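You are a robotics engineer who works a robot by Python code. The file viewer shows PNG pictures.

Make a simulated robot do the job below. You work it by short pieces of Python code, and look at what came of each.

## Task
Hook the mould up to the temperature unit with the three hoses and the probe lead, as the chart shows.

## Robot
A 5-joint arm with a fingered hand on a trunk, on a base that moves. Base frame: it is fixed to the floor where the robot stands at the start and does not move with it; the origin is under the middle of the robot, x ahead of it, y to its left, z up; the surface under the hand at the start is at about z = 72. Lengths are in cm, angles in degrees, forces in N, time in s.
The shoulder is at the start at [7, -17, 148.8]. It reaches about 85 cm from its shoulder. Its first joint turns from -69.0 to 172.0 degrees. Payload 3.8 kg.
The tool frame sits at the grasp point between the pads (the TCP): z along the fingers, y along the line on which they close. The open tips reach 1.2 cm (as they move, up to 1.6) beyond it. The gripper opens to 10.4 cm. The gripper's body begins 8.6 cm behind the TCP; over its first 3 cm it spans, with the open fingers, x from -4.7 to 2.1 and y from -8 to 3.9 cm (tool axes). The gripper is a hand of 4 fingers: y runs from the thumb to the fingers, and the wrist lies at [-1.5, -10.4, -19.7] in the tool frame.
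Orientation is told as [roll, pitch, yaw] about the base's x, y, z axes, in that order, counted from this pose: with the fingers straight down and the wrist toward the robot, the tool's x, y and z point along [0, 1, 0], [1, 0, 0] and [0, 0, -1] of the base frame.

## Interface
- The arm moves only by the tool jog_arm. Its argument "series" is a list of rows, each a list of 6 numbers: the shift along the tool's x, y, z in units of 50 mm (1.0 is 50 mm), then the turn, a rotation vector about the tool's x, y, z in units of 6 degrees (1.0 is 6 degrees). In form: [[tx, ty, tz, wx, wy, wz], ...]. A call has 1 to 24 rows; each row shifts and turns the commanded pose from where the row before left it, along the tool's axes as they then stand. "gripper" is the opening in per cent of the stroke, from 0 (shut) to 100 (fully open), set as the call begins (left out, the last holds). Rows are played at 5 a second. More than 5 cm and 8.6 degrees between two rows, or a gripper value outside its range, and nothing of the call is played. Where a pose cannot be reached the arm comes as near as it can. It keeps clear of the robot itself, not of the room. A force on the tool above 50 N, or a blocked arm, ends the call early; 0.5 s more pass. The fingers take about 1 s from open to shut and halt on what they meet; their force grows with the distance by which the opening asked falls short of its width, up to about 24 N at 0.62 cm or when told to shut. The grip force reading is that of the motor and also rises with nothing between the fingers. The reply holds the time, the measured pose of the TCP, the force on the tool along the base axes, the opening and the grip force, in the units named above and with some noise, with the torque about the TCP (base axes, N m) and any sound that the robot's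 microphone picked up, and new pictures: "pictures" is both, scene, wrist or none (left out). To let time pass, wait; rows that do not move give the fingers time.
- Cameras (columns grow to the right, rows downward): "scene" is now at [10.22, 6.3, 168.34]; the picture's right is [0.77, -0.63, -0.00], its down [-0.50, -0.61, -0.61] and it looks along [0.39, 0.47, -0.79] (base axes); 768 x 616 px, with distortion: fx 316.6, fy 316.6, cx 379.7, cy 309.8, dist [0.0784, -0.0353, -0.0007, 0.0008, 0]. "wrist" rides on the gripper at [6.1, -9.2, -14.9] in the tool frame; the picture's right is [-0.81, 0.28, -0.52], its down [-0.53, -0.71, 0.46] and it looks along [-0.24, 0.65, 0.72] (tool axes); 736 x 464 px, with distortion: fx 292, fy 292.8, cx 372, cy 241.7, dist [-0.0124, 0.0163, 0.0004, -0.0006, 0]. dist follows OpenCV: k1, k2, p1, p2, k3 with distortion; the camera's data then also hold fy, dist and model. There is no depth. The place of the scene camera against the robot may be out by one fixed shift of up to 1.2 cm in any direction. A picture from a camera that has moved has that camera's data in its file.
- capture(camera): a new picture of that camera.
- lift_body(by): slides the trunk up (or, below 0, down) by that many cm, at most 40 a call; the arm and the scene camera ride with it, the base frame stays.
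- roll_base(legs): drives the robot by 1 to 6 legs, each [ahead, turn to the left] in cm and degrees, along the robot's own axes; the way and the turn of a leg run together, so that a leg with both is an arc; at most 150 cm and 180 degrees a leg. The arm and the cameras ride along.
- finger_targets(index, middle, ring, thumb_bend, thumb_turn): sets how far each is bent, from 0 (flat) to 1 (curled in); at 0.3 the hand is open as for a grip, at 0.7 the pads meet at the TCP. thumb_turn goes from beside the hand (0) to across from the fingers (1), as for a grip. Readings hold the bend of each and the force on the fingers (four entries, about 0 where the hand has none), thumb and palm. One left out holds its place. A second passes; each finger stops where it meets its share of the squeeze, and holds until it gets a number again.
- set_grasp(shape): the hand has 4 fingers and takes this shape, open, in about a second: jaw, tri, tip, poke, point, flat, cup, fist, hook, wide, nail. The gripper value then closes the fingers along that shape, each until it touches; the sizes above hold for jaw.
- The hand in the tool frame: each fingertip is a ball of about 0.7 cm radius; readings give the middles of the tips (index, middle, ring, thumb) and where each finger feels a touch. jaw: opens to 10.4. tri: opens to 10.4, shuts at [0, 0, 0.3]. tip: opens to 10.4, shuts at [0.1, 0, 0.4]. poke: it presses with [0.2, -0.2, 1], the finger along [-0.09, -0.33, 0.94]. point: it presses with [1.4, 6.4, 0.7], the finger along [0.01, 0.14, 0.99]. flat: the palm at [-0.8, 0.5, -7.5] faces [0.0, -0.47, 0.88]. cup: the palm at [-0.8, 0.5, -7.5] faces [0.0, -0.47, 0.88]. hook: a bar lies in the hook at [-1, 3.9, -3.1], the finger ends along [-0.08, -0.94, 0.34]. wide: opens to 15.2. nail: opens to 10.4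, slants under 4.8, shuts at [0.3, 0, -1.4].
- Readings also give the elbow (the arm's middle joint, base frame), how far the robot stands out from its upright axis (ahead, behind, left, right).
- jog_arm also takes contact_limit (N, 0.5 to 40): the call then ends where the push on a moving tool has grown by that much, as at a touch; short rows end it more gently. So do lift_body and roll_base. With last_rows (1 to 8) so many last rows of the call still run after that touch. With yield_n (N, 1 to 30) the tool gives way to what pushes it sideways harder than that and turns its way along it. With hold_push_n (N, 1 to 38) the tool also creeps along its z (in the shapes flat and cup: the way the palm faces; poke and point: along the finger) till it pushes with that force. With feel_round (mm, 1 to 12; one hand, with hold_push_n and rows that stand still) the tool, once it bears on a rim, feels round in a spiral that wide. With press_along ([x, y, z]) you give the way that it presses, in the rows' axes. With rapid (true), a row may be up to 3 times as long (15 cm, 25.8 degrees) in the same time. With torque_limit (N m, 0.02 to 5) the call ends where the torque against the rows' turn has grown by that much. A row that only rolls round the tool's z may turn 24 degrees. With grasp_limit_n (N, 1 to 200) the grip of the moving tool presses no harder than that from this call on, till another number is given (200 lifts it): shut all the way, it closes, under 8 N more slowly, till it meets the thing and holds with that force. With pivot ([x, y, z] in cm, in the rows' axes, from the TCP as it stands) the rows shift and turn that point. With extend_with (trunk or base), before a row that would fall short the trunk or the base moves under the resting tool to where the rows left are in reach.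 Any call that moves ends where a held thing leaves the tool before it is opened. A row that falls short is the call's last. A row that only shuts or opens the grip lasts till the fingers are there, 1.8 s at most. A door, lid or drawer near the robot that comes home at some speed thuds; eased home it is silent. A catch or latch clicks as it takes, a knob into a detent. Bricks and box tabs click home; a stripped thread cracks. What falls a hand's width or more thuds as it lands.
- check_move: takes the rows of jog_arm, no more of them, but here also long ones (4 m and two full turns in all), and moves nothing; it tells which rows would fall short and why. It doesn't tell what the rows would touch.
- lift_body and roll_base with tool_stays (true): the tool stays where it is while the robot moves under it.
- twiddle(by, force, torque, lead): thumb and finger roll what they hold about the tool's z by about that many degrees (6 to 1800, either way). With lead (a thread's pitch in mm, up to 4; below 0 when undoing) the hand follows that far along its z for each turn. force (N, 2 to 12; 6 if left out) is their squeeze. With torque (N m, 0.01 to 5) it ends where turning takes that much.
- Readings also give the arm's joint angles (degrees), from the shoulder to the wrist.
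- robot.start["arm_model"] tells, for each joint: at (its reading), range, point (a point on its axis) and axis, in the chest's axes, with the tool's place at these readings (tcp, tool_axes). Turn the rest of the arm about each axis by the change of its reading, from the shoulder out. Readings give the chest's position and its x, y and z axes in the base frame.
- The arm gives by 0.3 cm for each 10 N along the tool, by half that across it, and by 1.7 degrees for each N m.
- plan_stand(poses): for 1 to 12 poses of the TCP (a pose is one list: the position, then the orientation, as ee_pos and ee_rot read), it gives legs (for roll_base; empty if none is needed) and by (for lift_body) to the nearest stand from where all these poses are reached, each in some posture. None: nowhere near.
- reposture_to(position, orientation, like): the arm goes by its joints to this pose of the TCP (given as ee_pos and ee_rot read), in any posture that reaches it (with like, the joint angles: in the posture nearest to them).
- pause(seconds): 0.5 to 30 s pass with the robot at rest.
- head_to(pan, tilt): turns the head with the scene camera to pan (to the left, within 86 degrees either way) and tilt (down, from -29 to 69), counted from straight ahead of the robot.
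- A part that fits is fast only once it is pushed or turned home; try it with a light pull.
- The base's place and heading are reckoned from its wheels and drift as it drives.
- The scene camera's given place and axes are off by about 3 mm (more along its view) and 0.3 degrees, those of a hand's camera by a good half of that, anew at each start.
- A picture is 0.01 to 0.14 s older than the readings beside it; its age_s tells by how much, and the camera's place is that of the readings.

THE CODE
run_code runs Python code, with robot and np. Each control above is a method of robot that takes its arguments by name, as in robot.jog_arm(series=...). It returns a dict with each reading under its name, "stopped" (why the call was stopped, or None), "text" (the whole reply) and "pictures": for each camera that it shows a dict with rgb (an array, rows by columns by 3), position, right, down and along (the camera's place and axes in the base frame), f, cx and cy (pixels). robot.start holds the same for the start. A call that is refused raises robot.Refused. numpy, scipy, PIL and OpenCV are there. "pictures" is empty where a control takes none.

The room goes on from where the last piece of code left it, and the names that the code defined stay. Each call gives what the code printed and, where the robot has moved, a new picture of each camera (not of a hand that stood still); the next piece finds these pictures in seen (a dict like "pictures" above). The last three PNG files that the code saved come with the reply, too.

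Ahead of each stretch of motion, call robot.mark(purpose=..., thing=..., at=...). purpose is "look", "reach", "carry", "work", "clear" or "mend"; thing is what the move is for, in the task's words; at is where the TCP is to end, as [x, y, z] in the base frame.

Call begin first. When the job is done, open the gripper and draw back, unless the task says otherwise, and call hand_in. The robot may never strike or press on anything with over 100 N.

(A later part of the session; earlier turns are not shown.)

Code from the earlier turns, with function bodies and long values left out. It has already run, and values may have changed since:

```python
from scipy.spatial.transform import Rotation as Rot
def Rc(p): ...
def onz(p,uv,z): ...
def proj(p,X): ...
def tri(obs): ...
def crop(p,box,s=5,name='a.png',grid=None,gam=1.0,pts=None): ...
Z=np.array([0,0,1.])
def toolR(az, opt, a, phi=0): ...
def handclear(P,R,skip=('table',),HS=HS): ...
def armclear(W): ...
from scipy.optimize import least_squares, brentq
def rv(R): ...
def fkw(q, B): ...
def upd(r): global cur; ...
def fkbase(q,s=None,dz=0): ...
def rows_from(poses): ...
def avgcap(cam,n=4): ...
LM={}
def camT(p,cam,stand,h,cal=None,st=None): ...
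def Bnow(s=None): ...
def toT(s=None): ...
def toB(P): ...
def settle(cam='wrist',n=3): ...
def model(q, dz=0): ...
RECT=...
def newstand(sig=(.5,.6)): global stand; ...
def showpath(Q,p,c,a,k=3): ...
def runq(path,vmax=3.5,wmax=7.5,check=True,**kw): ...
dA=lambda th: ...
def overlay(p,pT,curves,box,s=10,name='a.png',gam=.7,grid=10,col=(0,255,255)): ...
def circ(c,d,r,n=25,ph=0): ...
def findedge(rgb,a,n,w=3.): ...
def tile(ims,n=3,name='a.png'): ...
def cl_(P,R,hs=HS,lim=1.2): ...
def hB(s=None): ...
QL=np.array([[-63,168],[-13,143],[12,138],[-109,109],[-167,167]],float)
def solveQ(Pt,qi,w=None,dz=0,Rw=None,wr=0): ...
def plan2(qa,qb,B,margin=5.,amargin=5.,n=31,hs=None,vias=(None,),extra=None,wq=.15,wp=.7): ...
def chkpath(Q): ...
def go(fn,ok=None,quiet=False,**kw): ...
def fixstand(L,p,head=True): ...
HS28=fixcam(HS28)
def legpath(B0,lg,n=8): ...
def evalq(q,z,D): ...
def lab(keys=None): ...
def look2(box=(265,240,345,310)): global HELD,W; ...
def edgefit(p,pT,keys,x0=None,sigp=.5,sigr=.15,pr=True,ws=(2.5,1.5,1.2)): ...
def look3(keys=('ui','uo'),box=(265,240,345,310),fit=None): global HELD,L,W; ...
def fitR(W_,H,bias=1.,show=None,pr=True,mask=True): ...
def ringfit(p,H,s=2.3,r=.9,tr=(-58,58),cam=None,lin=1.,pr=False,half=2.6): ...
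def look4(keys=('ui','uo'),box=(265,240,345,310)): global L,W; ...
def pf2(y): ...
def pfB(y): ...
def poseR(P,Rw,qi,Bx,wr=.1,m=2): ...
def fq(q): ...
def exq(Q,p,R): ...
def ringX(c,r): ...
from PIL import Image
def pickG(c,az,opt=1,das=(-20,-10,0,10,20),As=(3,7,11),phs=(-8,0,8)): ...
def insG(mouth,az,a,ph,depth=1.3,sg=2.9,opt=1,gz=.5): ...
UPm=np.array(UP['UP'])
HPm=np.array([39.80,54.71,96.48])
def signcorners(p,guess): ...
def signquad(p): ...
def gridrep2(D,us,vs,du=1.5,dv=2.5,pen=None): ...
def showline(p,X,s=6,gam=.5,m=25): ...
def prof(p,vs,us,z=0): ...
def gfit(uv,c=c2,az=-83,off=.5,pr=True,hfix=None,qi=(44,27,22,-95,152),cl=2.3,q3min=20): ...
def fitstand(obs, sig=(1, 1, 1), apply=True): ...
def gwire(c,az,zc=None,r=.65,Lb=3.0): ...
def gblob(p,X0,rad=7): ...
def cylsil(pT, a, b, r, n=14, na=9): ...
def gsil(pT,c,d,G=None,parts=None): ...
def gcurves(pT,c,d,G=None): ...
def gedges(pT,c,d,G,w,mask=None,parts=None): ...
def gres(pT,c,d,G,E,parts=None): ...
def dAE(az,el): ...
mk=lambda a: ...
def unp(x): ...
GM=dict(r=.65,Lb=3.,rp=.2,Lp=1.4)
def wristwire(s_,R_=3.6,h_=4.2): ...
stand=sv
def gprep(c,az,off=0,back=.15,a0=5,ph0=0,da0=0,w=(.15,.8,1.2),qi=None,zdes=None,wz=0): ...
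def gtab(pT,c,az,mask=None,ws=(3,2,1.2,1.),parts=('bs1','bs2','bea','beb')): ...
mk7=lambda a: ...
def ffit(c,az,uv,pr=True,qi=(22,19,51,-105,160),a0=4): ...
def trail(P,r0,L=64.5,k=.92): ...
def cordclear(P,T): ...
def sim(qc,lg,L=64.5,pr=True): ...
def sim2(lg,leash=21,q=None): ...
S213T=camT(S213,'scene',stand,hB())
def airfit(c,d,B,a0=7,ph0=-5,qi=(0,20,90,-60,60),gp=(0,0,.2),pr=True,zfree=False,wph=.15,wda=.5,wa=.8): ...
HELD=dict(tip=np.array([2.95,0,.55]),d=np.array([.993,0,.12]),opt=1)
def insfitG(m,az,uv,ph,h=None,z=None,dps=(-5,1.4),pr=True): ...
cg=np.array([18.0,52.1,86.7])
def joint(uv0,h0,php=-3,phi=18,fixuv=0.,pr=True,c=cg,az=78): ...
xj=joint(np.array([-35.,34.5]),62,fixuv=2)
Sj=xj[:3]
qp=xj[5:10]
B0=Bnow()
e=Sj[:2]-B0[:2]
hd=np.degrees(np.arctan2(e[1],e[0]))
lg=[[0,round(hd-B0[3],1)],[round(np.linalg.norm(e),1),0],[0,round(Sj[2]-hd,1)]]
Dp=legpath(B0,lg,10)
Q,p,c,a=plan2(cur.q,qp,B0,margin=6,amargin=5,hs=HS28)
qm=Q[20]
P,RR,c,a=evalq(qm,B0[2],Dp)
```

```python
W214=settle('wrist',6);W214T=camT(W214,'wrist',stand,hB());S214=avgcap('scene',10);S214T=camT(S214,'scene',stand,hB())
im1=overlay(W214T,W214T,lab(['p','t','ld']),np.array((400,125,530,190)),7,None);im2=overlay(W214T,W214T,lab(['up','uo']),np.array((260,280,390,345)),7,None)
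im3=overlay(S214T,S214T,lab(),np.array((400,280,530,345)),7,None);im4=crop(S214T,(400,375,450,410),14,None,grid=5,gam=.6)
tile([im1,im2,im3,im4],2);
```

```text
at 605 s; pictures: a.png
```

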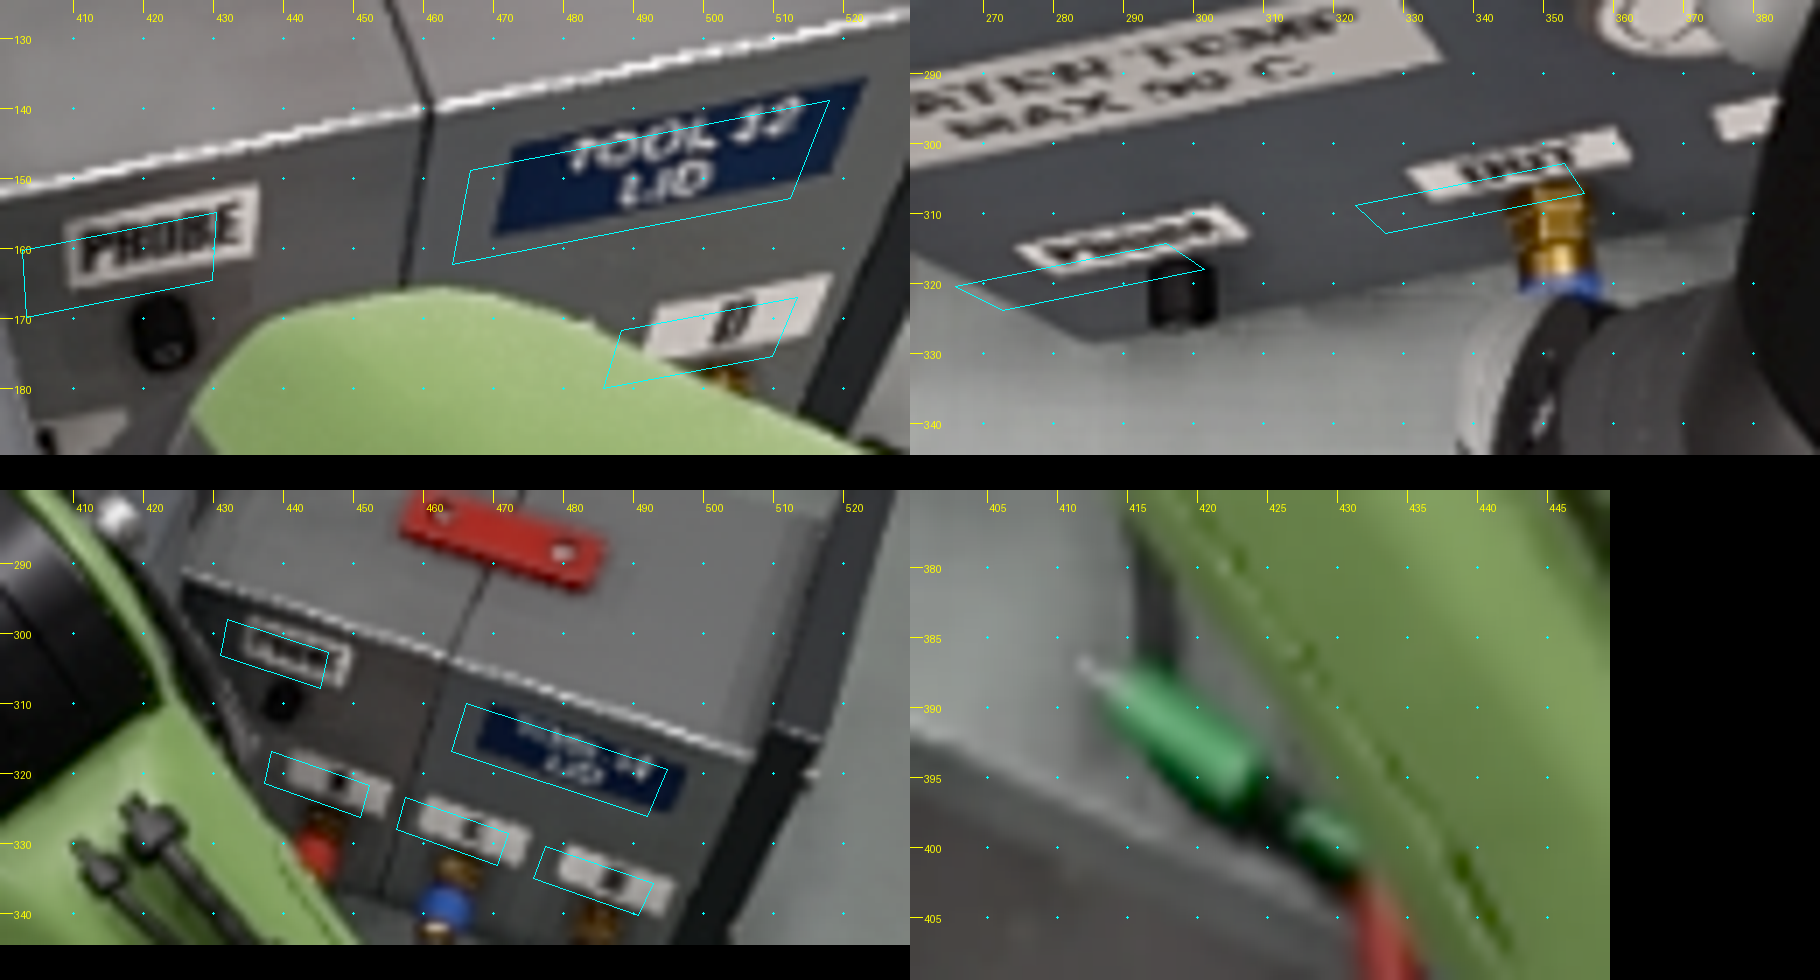

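```python
man={'pTL':(408.7,156.2),'pTR':(436.5,150.8),'pBR':(436.2,161),'tTL':(472.7,145.4),'tTR':(523.3,135.5),'tBL':(470,158.4),'upTL':(274.5,314.5),'upTR':(304,309),'uoTL':(330.5,304),'uoTR':(360.5,297.7)}
obs=[(W214,'wrist',LM[k],np.array(uv)) for k,uv in man.items()]+[(S214,'scene',LM[k],proj(S214T,LM[k])+[3,.6]) for k in('pTL','tTL','tBR','lcTL','ldTL')]
fitstand(obs,sig=(2,2,1.5));W214T=camT(W214,'wrist',stand,hB());S214T=camT(S214,'scene',stand,hB())
L214,_=edgefit(W214,W214T,['p','t','up','uo']);fixstand(L214,W214,head=False);print(Bnow())
def scenefit(pT,keys,ws=(2,1.2,1.)):
    # refine a scene camera on label edges (position only + small turn)
    def cam(x):
        R=Rot.from_rotvec(np.radians(x[3:6])).as_matrix()@Rc(pT);q=dict(pT);q.update(position=pT['position']+x[:3],right=R[:,0],down=R[:,1],along=R[:,2]);return q
    A=[];Bv=[];Cn=[]
    for k in keys:
        c=np.array([LM[n] for n in RECT[k][0]])
        for i in range(4):
            a,b=c[i],c[(i+1)%4]
            for s_ in np.linspace(.2,.8,5): A.append(a+(b-a)*s_);Bv.append(a+(b-a)*(s_+.01));Cn.append(c.mean(0))
    A,Bv,Cn=map(np.array,(A,Bv,Cn));x=np.zeros(7)
    for w in ws:
        q=cam(x);a=proj(q,A);t=proj(q,Bv)-a;t/=np.linalg.norm(t,axis=1)[:,None];n=np.c_[-t[:,1],t[:,0]];n*=np.sign(((a-proj(q,Cn))*n).sum(1))[:,None]
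        uv,st=findedge(pT['rgb'],a,n,w);wt=np.clip(st/40,0,1)
        s=least_squares(lambda x:np.r_[(((uv-proj(cam(x),A))*n).sum(1)-x[6])*wt/.3,x[:3]/.15,x[3:6]/.05,x[6]/.2],x,loss='cauchy');x=s.x
    print('scenefit',x.round(2));return cam(x)
S214F=scenefit(camT(S214,'scene',stand,hB()),['p','t','b','lc','ld','up']);S213F=scenefit(S213T,['p','b','lc','up','uo','ui'])
for nm,a_,b_ in(('tip',(196.6,384.3),(411.7,386.7)),('centre',gblob(S213F,[18,52.1,86.7],4),gblob(S214F,[18,52.1,86.7],5)),('centre2',(203.3,387.5),(418.8,392.3)),('bootend',(210.5,391),(426.5,397.5))):
    print(nm,np.round(a_,1),np.round(b_,1),tri([(S213F,a_),(S214F,b_)]))
```

```text
stand corr [-0.52  1.05  0.05] res [ 0.4  0.2  0.1  0.2 -0.3 -0.2  0.2 -0.2  0.6 -0.4 -0.1  0.3 -1.1  0.9 -0.6  0.3 -0.2 -0.1 -0.5  0.3  1.2 -0.6  1.4 -0.6  1.5 -0.5  1.2 -0.6  1.3 -0.5]
edgefit [-0.03  0.06  0.03 -0.08  0.01 -0.01 -0.02] med 0.18 TCP shift [-0.03  0.04  0.03] TCP [ 13.26  64.69 117.92]
stand moved [-0.03  0.04  0.03] turn 0.00
[-35.4   35.42 147.54  60.88]
scenefit [-0.04 -0.06  0.1  -0.25 -0.01  0.03  0.02]
scenefit [-0.18 -0.44  0.05  0.04  0.02 -0.01  0.14]
tip [196.6 384.3] [411.7 386.7] (array([18.38, 54.06, 86.74]), [array([ 0., -0.]), array([-0.,  0.])])
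centre [202.9 387. ] [419.  391.4] (array([17.76, 51.67, 87.12]), [array([-0.,  0.]), array([ 0., -0.])])
centre2 [203.3 387.5] [418.8 392.3] (array([17.71, 51.68, 86.79]), [array([-0. ,  0.2]), array([ 0. , -0.2])])
bootend [210.5 391. ] [426.5 397.5] (array([17.14, 49.24, 86.79]), [array([ 0., -0.]), array([-0.,  0.])])
at 605 s; pictures: none, as the robot has not moved
```

```python
cg=np.array([17.76,51.7,86.9]);dg2=dAE(75.5,-1);Bj=Bnow()
x=airfit(cg,dg2,Bj,a0=6,ph0=-6,qi=qp,gp=(-.1,0,.15),zfree=True,wph=.3)
Pm,Rm=toT();dP=Pm-fkw(cur.q,Bj)[0];print('FK off',dP.round(2))
x=airfit(cg-dP,dg2,Bj,a0=6,ph0=-6,qi=qp,gp=(-.1,0,.15),zfree=True,wph=.3)
Q,p,c,a=plan2(cur.q,x[:5],Bj,margin=4.5,amargin=5,hs=HS28);showpath(Q,p,c,a);print(chkpath(Q))
for dz in(0,5,10,15,20): P,R=model(x[:5],x[8]-Bj[2]+dz);print(dz,P.round(1),cl_(P,R,HS28,3))
```

```text
[-35.4  35.4 147.5  60.9] q [  -4.   36.  124. -107.   83.] da 1.1 a 6.5 phi -0.7 z 124.8 arm 12.1 {'table': (0.8, [-0.9, 2.2, 0.4]), 'hoseC': (1.0, [-2.7, 2.0, -3.8])} cost 1.7
FK off [0.25 0.02 0.06]
[-35.4  35.4 147.5  60.9] q [  -4.   36.  124. -107.   83.] da 1.2 a 6.5 phi -0.4 z 124.9 arm 12.3 {'table': (0.7, [-0.9, 2.2, 0.4]), 'hoseC': (0.9, [-2.7, 2.0, -3.8])} cost 1.9
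    [   8.   22.  130. -107.  103.] [ 13.   64.7 117.9] hand 10.3 arm 26.7
    [   7.   24.  130. -107.  101.] [ 13.5  63.4 117. ] hand 9.4 arm 26.6
    [   6.   25.  130. -107.   99.] [ 14.   62.2 116.1] hand 8.5 arm 26.4
    [   5.   27.  129. -107.   97.] [ 14.4  60.9 115.3] hand 7.7 arm 26.2
    [   3.   28.  129. -107.   95.] [ 14.9  59.6 114.5] hand 6.9 arm 25.7
    [   2.   30.  128. -107.   93.] [ 15.3  58.3 113.6] hand 6.1 arm 25.1
    [   1.   31.  128. -107.   91.] [ 15.8  57.  112.8] hand 5.5 arm 24.5
    [  -0.   33.  127. -107.   89.] [ 16.2  55.7 112. ] hand 5.3 arm 24.0
    [  -2.   34.  126. -107.   87.] [ 16.7  54.4 111.2] hand 5.5 arm 23.6
    [  -3.   35.  125. -107.   85.] [ 17.1  53.1 110.4] hand 6.0 arm 23.1
    [  -4.   36.  124. -107.   83.] [ 17.5  51.8 109.7] hand 6.9 arm 22.4
every row is in reach
0 [17.8 51.8 87.1] {'table': (0.8, [-0.9, 2.2, 0.4]), 'hoseC': (1.0, [-2.7, 2.0, -3.8])}
5 [17.8 51.8 92.1] {}
10 [17.8 51.8 97.1] {}
15 [ 17.8  51.8 102.1] {}
20 [ 17.8  51.8 107.1] {}
at 605 s; pictures: scene, wrist
```

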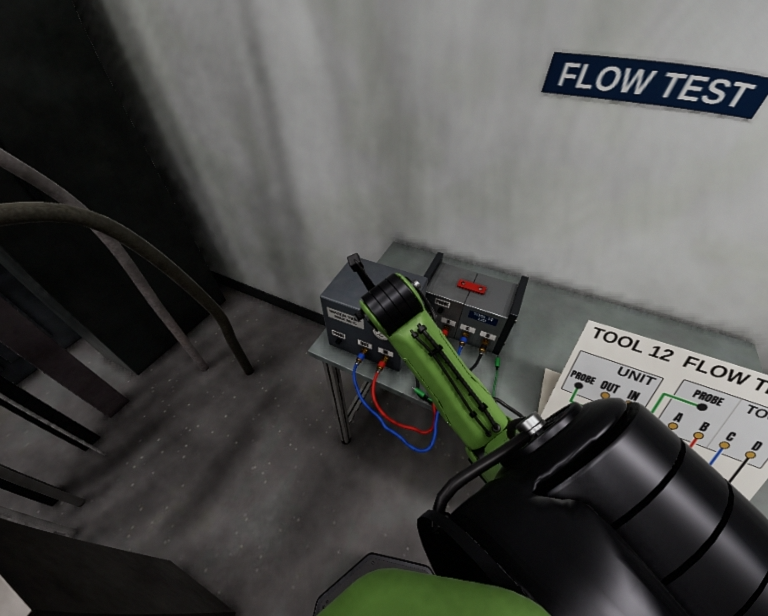

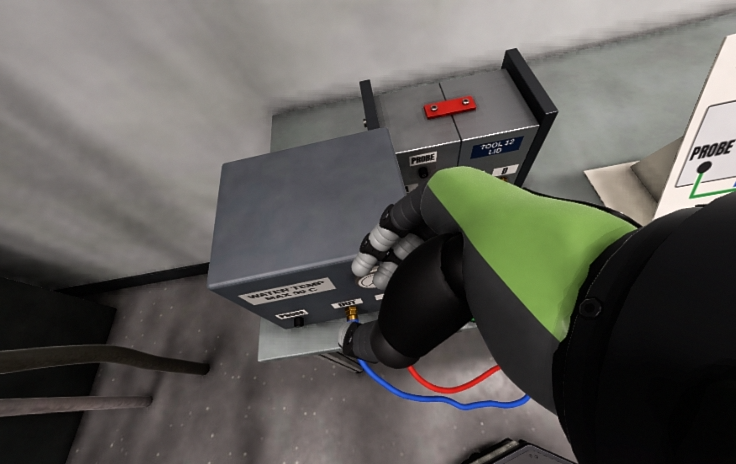

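```python
r=runq(Q,3.5,7.5,gripper=27)
W215=settle('wrist',8);W215T=camT(W215,'wrist',stand,hB())
r=go('lift_body',by=-round(toT()[0][2]-92.0,1),quiet=True)
W216=settle('wrist',8);W216T=camT(W216,'wrist',stand,hB());print(toT()[0],Bnow())
ims=[]
for W_ in(W215T,W216T):
    uv=proj(W_,cg);ims.append(overlay(W_,W_,gcurves(W_,cg,dg2),np.array((int(uv[0])-55,int(uv[1])-50,int(uv[0])+55,int(uv[1])+50)),7,None))
tile(ims,2);Image.fromarray(W215['rgb']).save('b.png')
```

```text
rows 6
stopped None; time_s 606.4; ee_pos [8.19, 52.03, 109.64]; ee_rot [5.3, -0.3, -2.5]; force [0.0, -0.4, -0.8]; torque [0.01, -0.01, 0.01]
finger_gap 2.64; gripper_force 0.1; finger forces [0.0, 0.0, 0.1, 0.1, 0.0, 0.1]
fingertips [[0.92, 2.1, 0.45], [-0.89, 2.02, 0.4], [-2.46, -0.72, -5.47], [0.01, -2.18, 0.32]]
joint angles [-3.9, 36.1, 0.0, 124.1, 0.0, -107.1, 82.6]; chest position [-40.92, 26.21, 147.54]; 
  >> joints allow a turn about the tool's z of: [0.0, 0.0]
q err [ 0.05 -0.01  0.03 -0.08 -0.27]
[17.76 51.91 92.04] [-35.32  35.43 129.79  60.92]
at 609 s; pictures: scene, wrist, a.png, b.png
```

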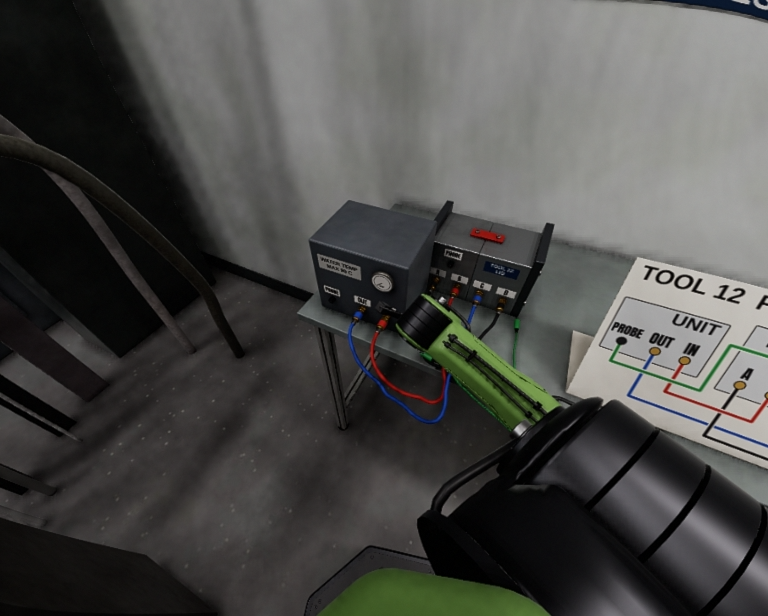

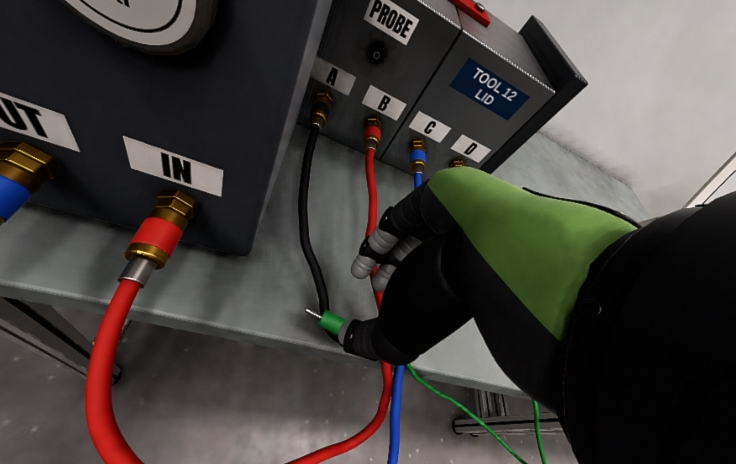

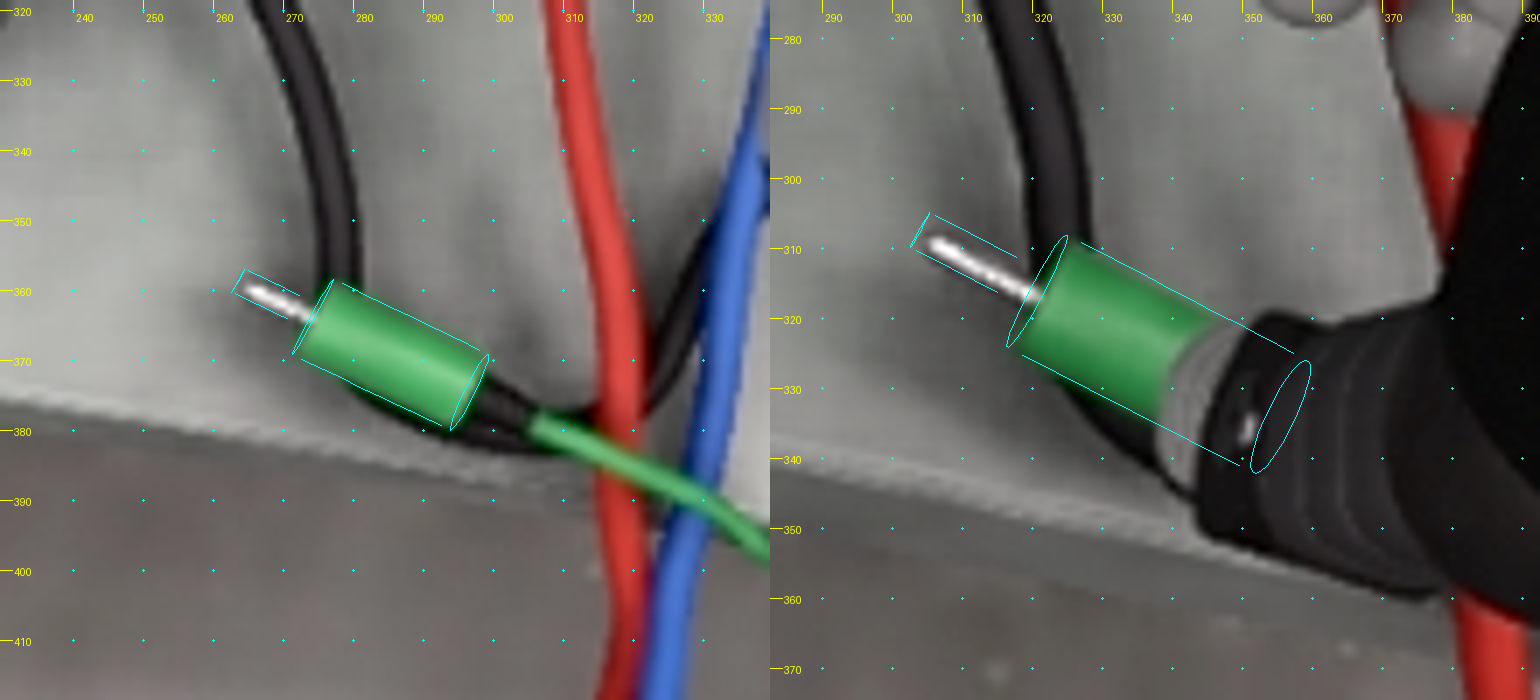

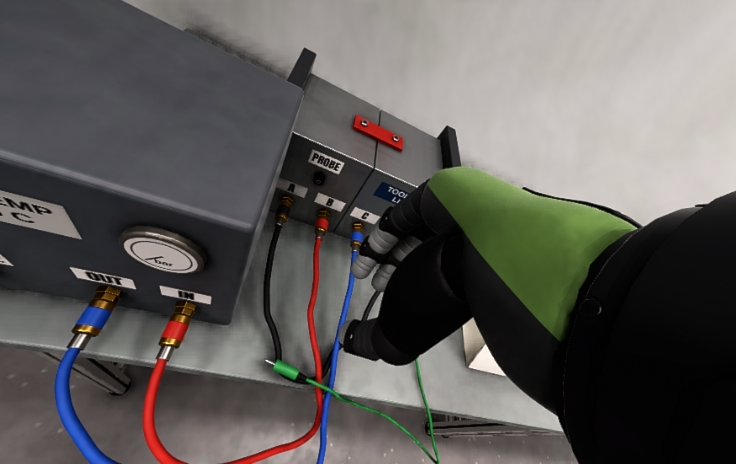

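```python
L215,_=edgefit(W215,W215T,['p','b','ui','uo']);L216,_=edgefit(W216,W216T,['p','b','lc','ld','t','ui'])
fixstand(L216,W216,head=False)
def gfit5(views,c,az,el,extra=None,ws=(2,1.3,1.),sig=None):
    x=np.r_[c,az,el];x0=x.copy()
    for w in ws:
        Es=[gedges(p,x[:3],dAE(x[3],x[4]),GM,w,m,pa) for p,m,pa in views]
        f=lambda x:np.concatenate([gres(p,x[:3],dAE(x[3],x[4]),GM,E,pa)/.4 for (p,m,pa),E in zip(views,Es)]+([extra(x)] if extra else [])+([(x-x0)/sig] if sig is not None else []))
        s=least_squares(f,x,loss='cauchy');x=s.x
    print('plug',x.round(2),'sd',np.sqrt(np.diag(np.linalg.inv(s.jac.T@s.jac))).round(2),'med %.2f'%(np.median(abs(s.fun))*.4));return x
pa=('bs1','bs2','bea','beb')
def ex_(x):
    c=x[:3];d=dAE(x[3],x[4]);return np.r_[proj(S213F,c+2.8*d)-(196.6,384.3),proj(S214F,c+2.8*d)-(411.7,386.7),proj(S213F,c)-(203.2,387.3),proj(S214F,c)-(418.9,391.9),proj(S213F,c-2.7*d)-(210.5,391),proj(S214F,c-2.7*d)-(426.5,397.5)]/.3
xg2=gfit5([(L215,None,pa),(L216,lambda a:a[:,0]<336,('bs1','bs2','beb'))],cg,75.5,-1,ex_)
xg2_=gfit5([(L215,None,pa),(L216,lambda a:a[:,0]<336,('bs1','bs2','beb'))],cg,75.5,-1)
uv=proj(L216,HPm);ims=[overlay(L216,L216,[circ(HPm,dA(0),r_) for r_ in(.2,.33,.75)],np.array((int(uv[0])-18,int(uv[1])-20,int(uv[0])+18,int(uv[1])+16)),20,None,gam=.45)]
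uv=proj(L215,HPm);ims.append(overlay(L215,L215,[circ(HPm,dA(0),r_) for r_ in(.2,.33,.75)],np.array((int(uv[0])-18,int(uv[1])-20,int(uv[0])+18,int(uv[1])+16)),20,None,gam=.45));tile(ims,2)
```

```text
edgefit [ 0.08 -0.15 -0.02  0.04  0.16 -0.04 -0.  ] med 0.12 TCP shift [ 0.03 -0.15 -0.05] TCP [ 17.79  51.74 109.77]
edgefit [-0.05 -0.09  0.03 -0.17  0.04  0.05 -0.04] med 0.09 TCP shift [-0.06 -0.13  0.04] TCP [17.7  51.78 92.08]
stand moved [-0.06 -0.13  0.04] turn 0.00
plug [17.73 51.52 86.89 73.83 -7.54] sd [0.02 0.02 0.07 0.87 1.77] med 0.19
plug [17.79 51.48 86.66 72.96 -7.1 ] sd [0.04 0.02 0.12 0.1  2.92] med 0.14
at 609 s; pictures: a.png
```

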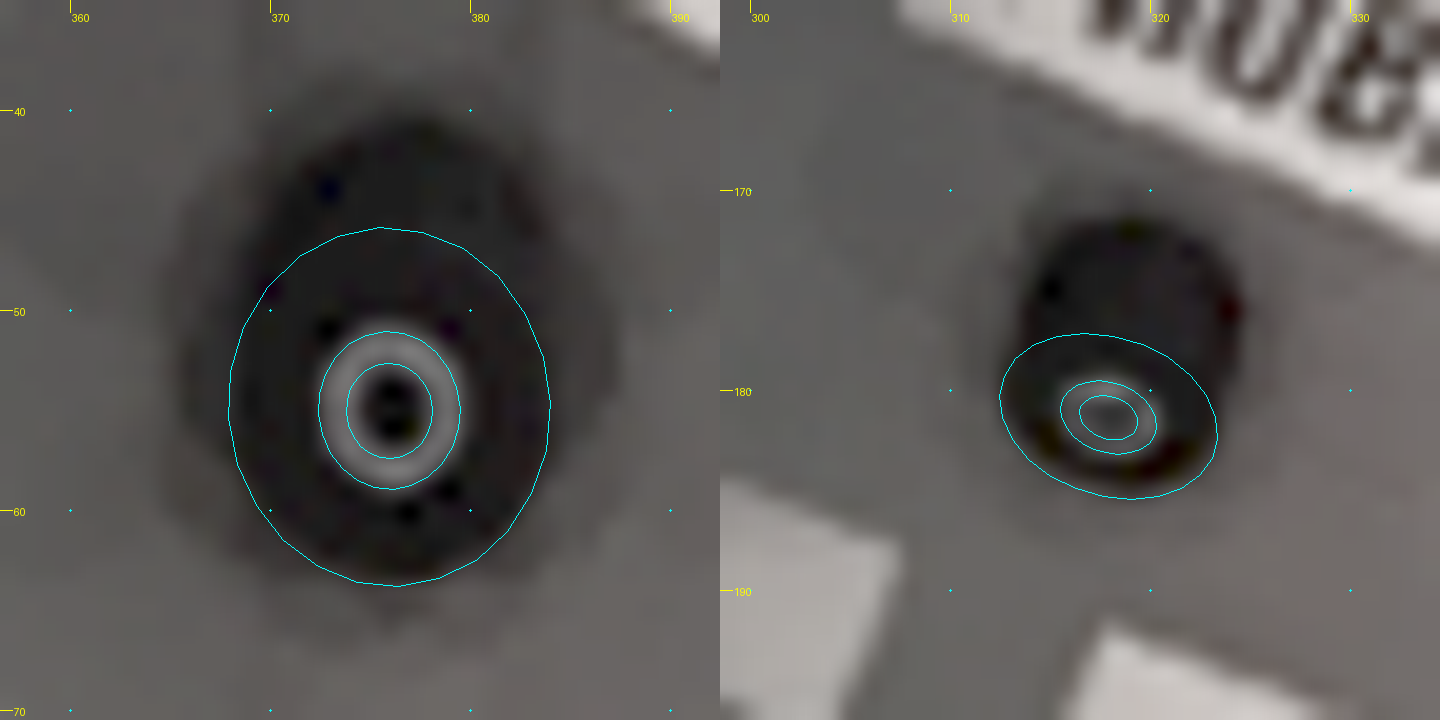

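```python
cg=np.array([17.75,51.5,86.8]);dg2=dAE(73.6,-7);Bj=Bnow();Pm,Rm=toT();p0,R0=fkw(cur.q,Bj)[:2];dP=Pm-p0;dR=Rm@R0.T;print(dP,np.degrees(rv(dR)))
print('black',[onz(L216,np.array(uv,float),85.5).round(1)[:2].tolist() for uv in([317,280],[322,295],[323.5,306])],[onz(L215,np.array(uv,float),85.5).round(1)[:2].tolist() for uv in([278,356],[290,379],[305,381],[312,379.5])])
print('red',[onz(L215,np.array(uv,float),86.2).round(1)[:2].tolist() for uv in([313,340],[317,360],[318,378],[317.5,395])])
for a0 in(5,7):
  for wda in(.5,.15):
    x=airfit(cg-dP,dR.T@dg2,Bj,a0=a0,ph0=-4,qi=cur.q,gp=(.15,-.05,.28),zfree=True,wph=.2,wda=wda)
    P,R=model(x[:5],x[8]-Bj[2]);print('   tips',[(P+R@t).round(1).tolist() for t in([.9,2.05,.4],[-.9,2.05,.4],[0,-2.15,.32])])
```

```text
[0.17 0.03 0.04] [-0.3   0.11  0.21]
black [[21.6, 53.5], [20.4, 52.9], [19.5, 52.6]] [[19.4, 52.6], [17.0, 50.5], [17.0, 48.6], [17.4, 47.8]]
red [[22.0, 48.8], [19.6, 47.7], [17.5, 47.2], [15.6, 46.9]]
[-35.4  35.3 129.8  60.9] q [  -1.   32.  113. -107.   79.] da 0.7 a 5.4 phi 4.9 z 129.7 arm 9.2 {'table': (0.6, [0.9, 2.2, 0.4]), 'hoseC': (0.9, [-2.7, 2.0, -3.8])} cost 1.7
   tips [[20.0, 51.6, 86.5], [19.5, 49.9, 86.5], [15.7, 51.9, 86.9]]
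[-35.4  35.3 129.8  60.9] q [  -2.   34.  118. -107.   75.] da 6.5 a 5.3 phi 1.7 z 127.5 arm 10.4 {'table': (0.7, [0.9, 2.2, 0.4]), 'hoseC': (1.1, [-2.7, 2.0, -3.8])} cost 1.2
   tips [[19.9, 51.9, 86.6], [19.6, 50.1, 86.6], [15.7, 51.7, 86.9]]
[-35.4  35.3 129.8  60.9] q [  -2.   33.  116. -107.   81.] da 0.7 a 7.3 phi 3.7 z 128.7 arm 10.0 {'table': (0.7, [-0.9, 2.2, 0.4]), 'hoseC': (0.8, [-2.7, 2.0, -3.8])} cost 1.3
   tips [[20.0, 51.6, 86.5], [19.5, 49.9, 86.5], [15.7, 51.9, 86.9]]
[-35.4  35.3 129.8  60.9] q [  -3.   35.  120. -107.   77.] da 5.6 a 7.2 phi 0.7 z 126.7 arm 11.0 {'table': (0.8, [-0.9, 2.2, 0.4]), 'hoseC': (1.0, [-2.7, 2.0, -3.8])} cost 0.8
   tips [[20.0, 51.8, 86.6], [19.6, 50.1, 86.6], [15.7, 51.7, 86.8]]
at 609 s; pictures: none, as the robot has not moved
```

```python
x=airfit(cg-dP,dR.T@dg2,Bj,a0=6.3,ph0=-4,qi=cur.q,gp=(.15,-.05,.28),zfree=True,wph=.2,wda=.5);qg=x[:5].copy();zg=x[8]
qh=cur.q+(qg-cur.q)*.7
for s_ in(.35,.7,1): P,R=model(cur.q+(qg-cur.q)*s_);print(P.round(2))
rows=rows_from([fkbase(cur.q+(qh-cur.q)*s_) for s_ in(0,.33,.67,1)])
r=go('jog_arm',series=rows,quiet=True)
W217=settle('wrist',8);W217T=camT(W217,'wrist',stand,hB());L217,_=edgefit(W217,W217T,['p','b','lc','ui']);fixstand(L217,W217,head=False)
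mk17=lambda a:(a[:,1]<317)|(a[:,0]<337)
xg2=gfit5([(L215,None,pa),(L216,lambda a:a[:,0]<336,('bs1','bs2','beb')),(L217,mk17,('bs1','bs2','beb'))],cg,73.6,-7,ex_)
overlay(L217,L217,gcurves(L217,xg2[:3],dAE(*xg2[3:])),np.array((290,250,410,360)),8);
```

```text
[-35.4  35.3 129.8  60.9] q [  -2.   32.  115. -107.   80.] da 0.7 a 6.6 phi 4.1 z 129.0 arm 9.7 {'table': (0.7, [0.9, 2.2, 0.4]), 'hoseC': (0.9, [-2.7, 2.0, -3.8])} cost 1.4
[17.83 51.62 90.59]
[17.85 51.47 89.1 ]
[17.78 51.34 87.82]
edgefit [ 0.15  0.12 -0.01 -0.24  0.05  0.13 -0.09] med 0.15 TCP shift [0.16 0.07 0.02] TCP [17.78 51.4  88.94]
stand moved [0.16 0.07 0.02] turn 0.00
plug [17.74 51.48 86.77 72.84 -8.32] sd [0.02 0.02 0.07 0.85 1.57] med 0.20
at 610 s; pictures: scene, wrist, a.png
```

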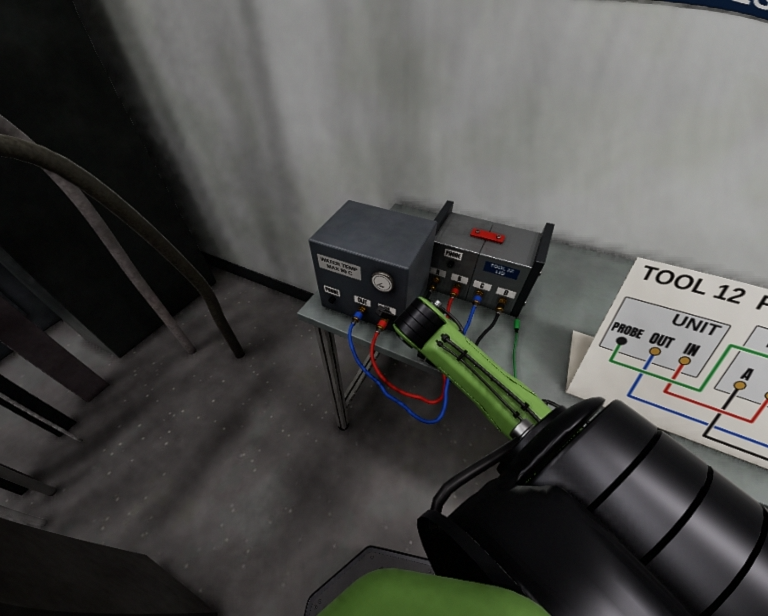

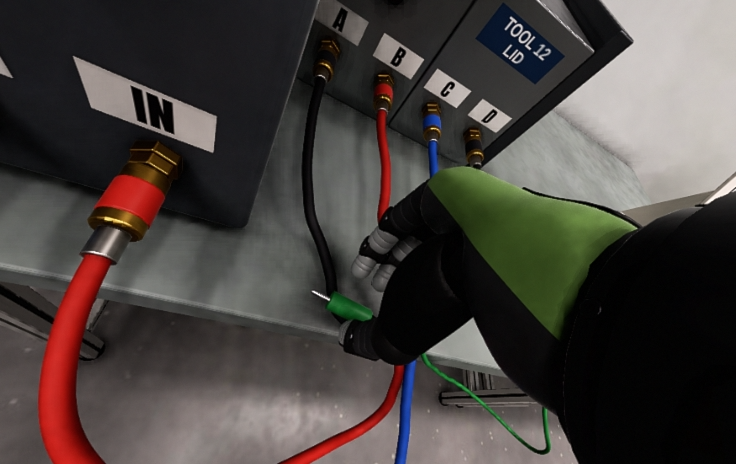

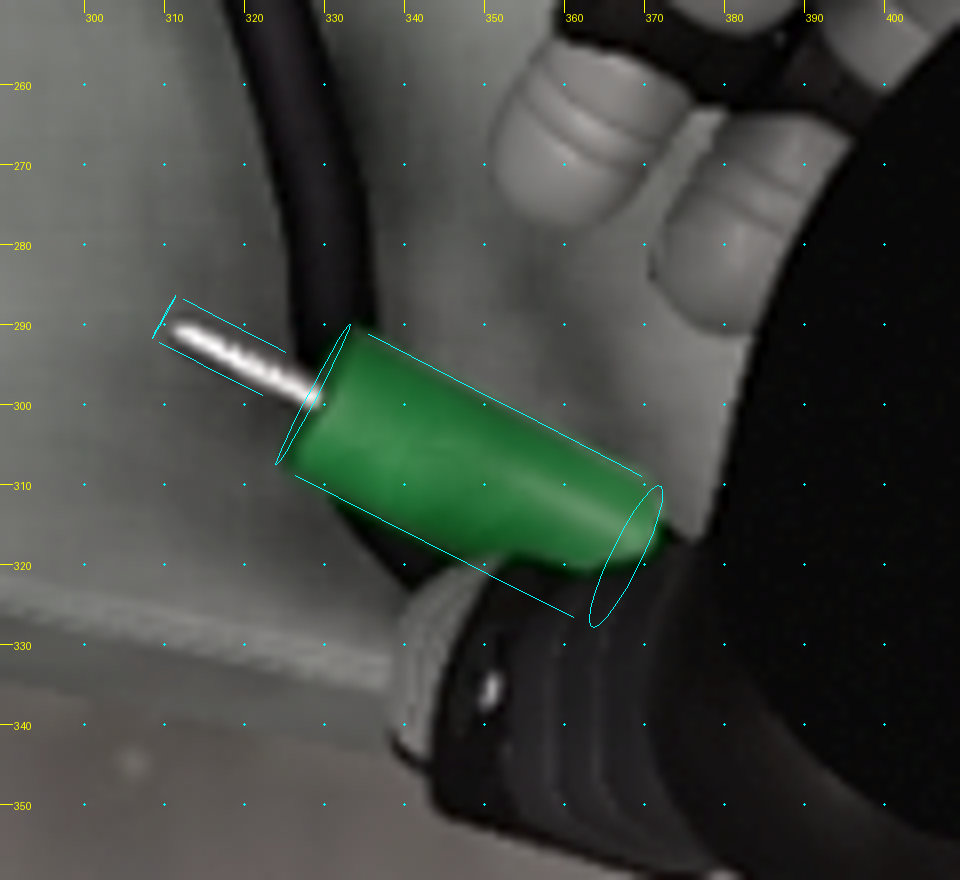

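```python
cg=xg2[:3].copy();dg2=dAE(73,-8);Bj=Bnow();Pm,Rm=toT();p0,R0=fkw(cur.q,Bj)[:2];dP=Pm-p0;dR=Rm@R0.T
x=airfit(cg-dP,dR.T@dg2,Bj,a0=6.3,ph0=-4,qi=cur.q,gp=(.15,-.05,.28),zfree=False,wph=.1,wda=.4);qg=x[:5].copy()
P,R=model(qg);print(P,R.T@(cg-P),R.T@dg2,[(P+R@t).round(1).tolist() for t in([.9,2.05,.4],[-.9,2.05,.4],[0,-2.15,.32])])
rows=rows_from([fkbase(cur.q+(qg-cur.q)*s_) for s_ in(0,.5,1)])
r=go('jog_arm',series=rows,contact_limit=2.5,quiet=True)
W218=settle('wrist',8);W218T=camT(W218,'wrist',stand,hB());L218,_=edgefit(W218,W218T,['b','lc','ui']);P,R=L218['P'],L218['R'];print(R.T@(cg-P),R.T@dg2,r['finger forces'])
overlay(L218,L218,gcurves(L218,xg2[:3],dAE(*xg2[3:])),np.array((290,240,410,350)),8);
```

```text
[-35.2  35.4 129.8  60.9] q [  -1.   32.  113. -107.   80.] da 0.8 a 6.6 phi 5.0 z 129.8 arm 9.0 {'table': (0.6, [0.9, 2.2, 0.4]), 'hoseC': (0.9, [-2.7, 2.0, -3.8])} cost 0.5
[17.77 51.31 87.05] [ 0.15 -0.05  0.28] [0.99 0.01 0.11] [[20.0, 51.6, 86.4], [19.4, 49.9, 86.5], [15.7, 51.9, 86.9]]
edgefit [-0.02 -0.14  0.21 -0.15  0.61  0.17  0.04] med 0.05 TCP shift [-0.17 -0.17  0.18] TCP [17.77 51.34 87.41]
[0.14 0.   0.63] [0.99 0.01 0.11] [0.1, 0.0, 0.0, 0.0, 0.2, 0.1]
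at 611 s; pictures: scene, wrist, a.png
```

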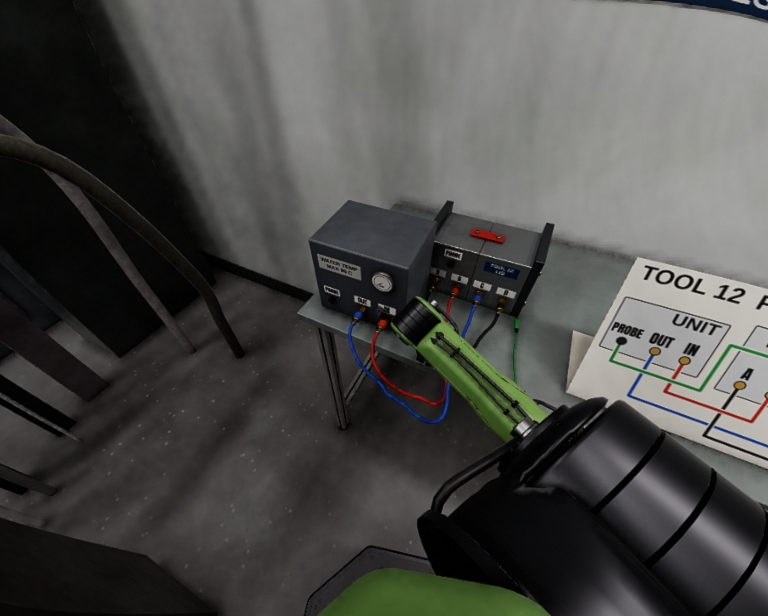

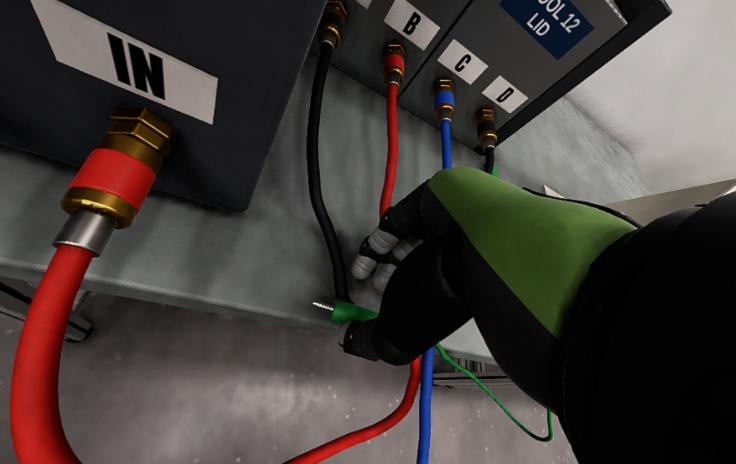

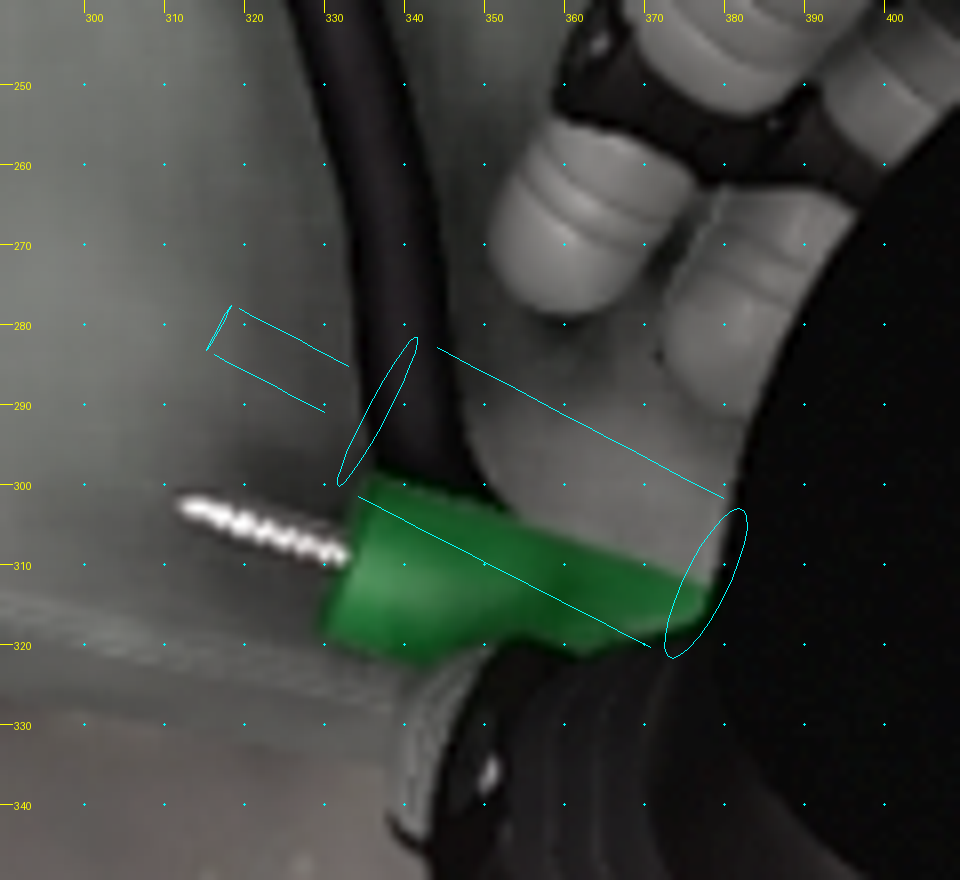

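```python
W219=settle('wrist',16);W219T=camT(W219,'wrist',stand,hB());L219,_=edgefit(W219,W219T,['b','lc','ld','ui']);S219=avgcap('scene',10);S219T=camT(S219,'scene',stand,hB())
print(toT()[0],np.abs(W219['rgb'].astype(int)-W218['rgb']).max())
mk19=lambda a:~((a[:,1]>318.5)&(a[:,0]>343))&(a[:,0]<377)
for z0 in(85.9,86.7):
    c0=onz(L219,np.array([354,315.5]),z0);xg3=gfit5([(L219,mk19,('bs1','bs2','beb'))],c0,86,-8,ws=(3,2,1.3,1),sig=np.array([1,1,.5,10,6]))
    print(L219['R'].T@(xg3[:3]-L219['P']),L219['R'].T@dAE(*xg3[3:]))
im1=overlay(L219,L219,gcurves(L219,xg3[:3],dAE(*xg3[3:])),np.array((300,270,400,350)),8,None,gam=.5)
S219F=scenefit(S219T,['p','t','b','lc','ld','up','uo'])
im2=overlay(S219F,S219F,gcurves(S219F,xg3[:3],dAE(*xg3[3:])),np.array((405,340,455,380)),16,None,gam=.5);tile([im1,im2],2);
```

```text
edgefit [-0.02 -0.14  0.21 -0.13  0.6   0.17  0.04] med 0.05 TCP shift [-0.16 -0.16  0.17] TCP [17.77 51.34 87.4 ]
[17.93 51.51 87.23] 3
plug [ 16.81  51.38  86.74  79.8  -13.38] sd [ 0.12  0.2   0.38  4.68 12.59] med 0.07
[-0.23 -0.86  0.75] [ 0.97 -0.09  0.21]
plug [ 16.78  51.43  86.84  79.06 -15.22] sd [ 0.1   0.17  0.32  4.25 11.43] med 0.06
[-0.19 -0.91  0.66] [ 0.97 -0.08  0.24]
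scenefit [-0.23 -0.57  0.15 -0.   -0.    0.24  0.04]
at 611 s; pictures: a.png
```

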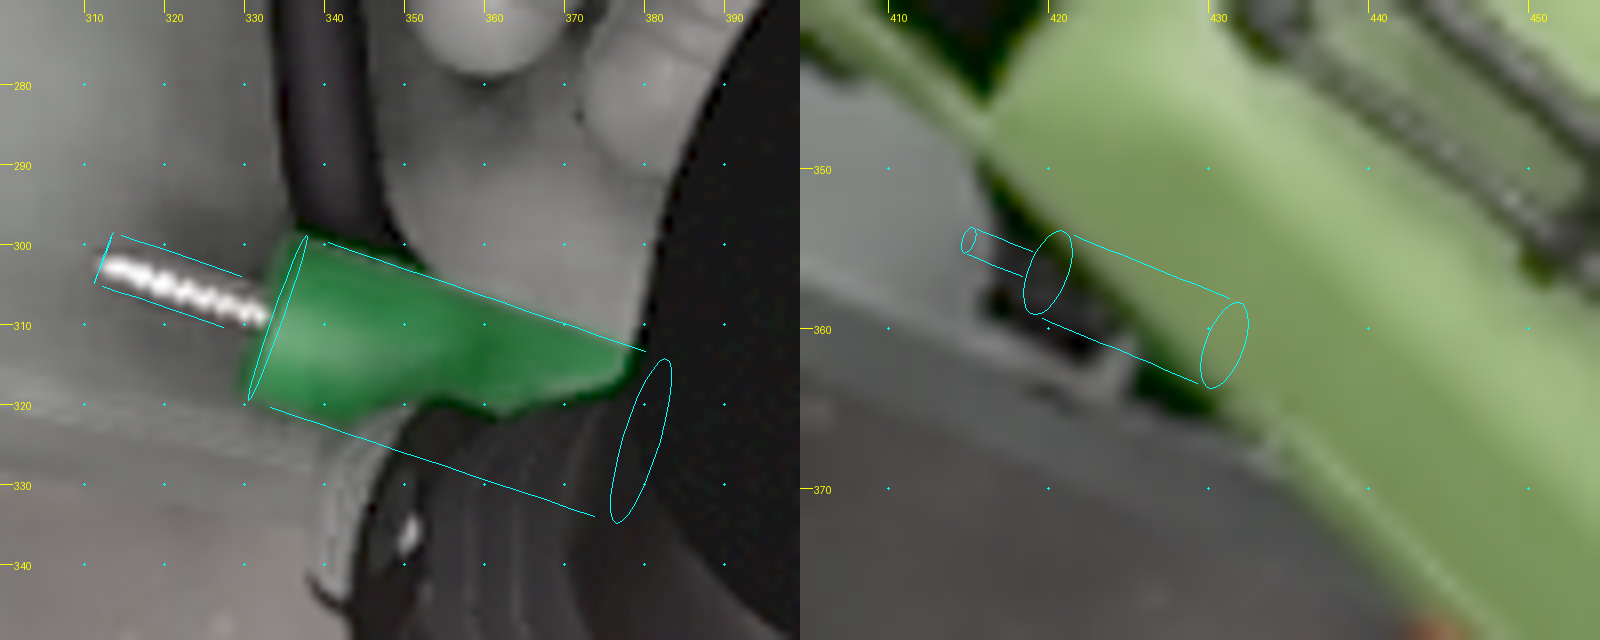

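```python
Pm,Rm=toT();tg=Pm+Rm@np.array([-.4,.08,.45])
q=solveQ(tg,cur.q,Rw=Rm,wr=.3);P,R=model(q);print(q-cur.q,Rm.T@(P-Pm),np.degrees(rv(Rm.T@R)))
r=go('jog_arm',series=rows_from([fkbase(cur.q+(q-cur.q)*s_) for s_ in(0,.5,1)]),contact_limit=2.5,quiet=True)
W220=settle('wrist',16);W220T=camT(W220,'wrist',stand,hB());L220,_=edgefit(W220,W220T,['lc','ld','ui']);print(toT()[0],Rm.T@(toT()[0]-Pm),r['finger forces'],r.get('touch'))
crop(W220T,(300,250,410,350),9,'a.png',grid=10,gam=.5);
```

```text
[-0.54  0.04 -0.37  0.26  0.07] [-0.4   0.08  0.45] [ 0.09 -0.58  0.17]
edgefit [-0.06 -0.12  0.07 -0.08  0.17  0.34 -0.01] med 0.07 TCP shift [-0.06 -0.11  0.06] TCP [17.64 50.91 86.81]
[17.7  51.02 86.75] [-0.53 -0.03  0.5 ] [0.0, 0.0, 0.1, 0.0, 0.5, 0.0] [None, None, None, [0.0, -1.58, 0.59]]
at 612 s; pictures: scene, wrist, a.png
```

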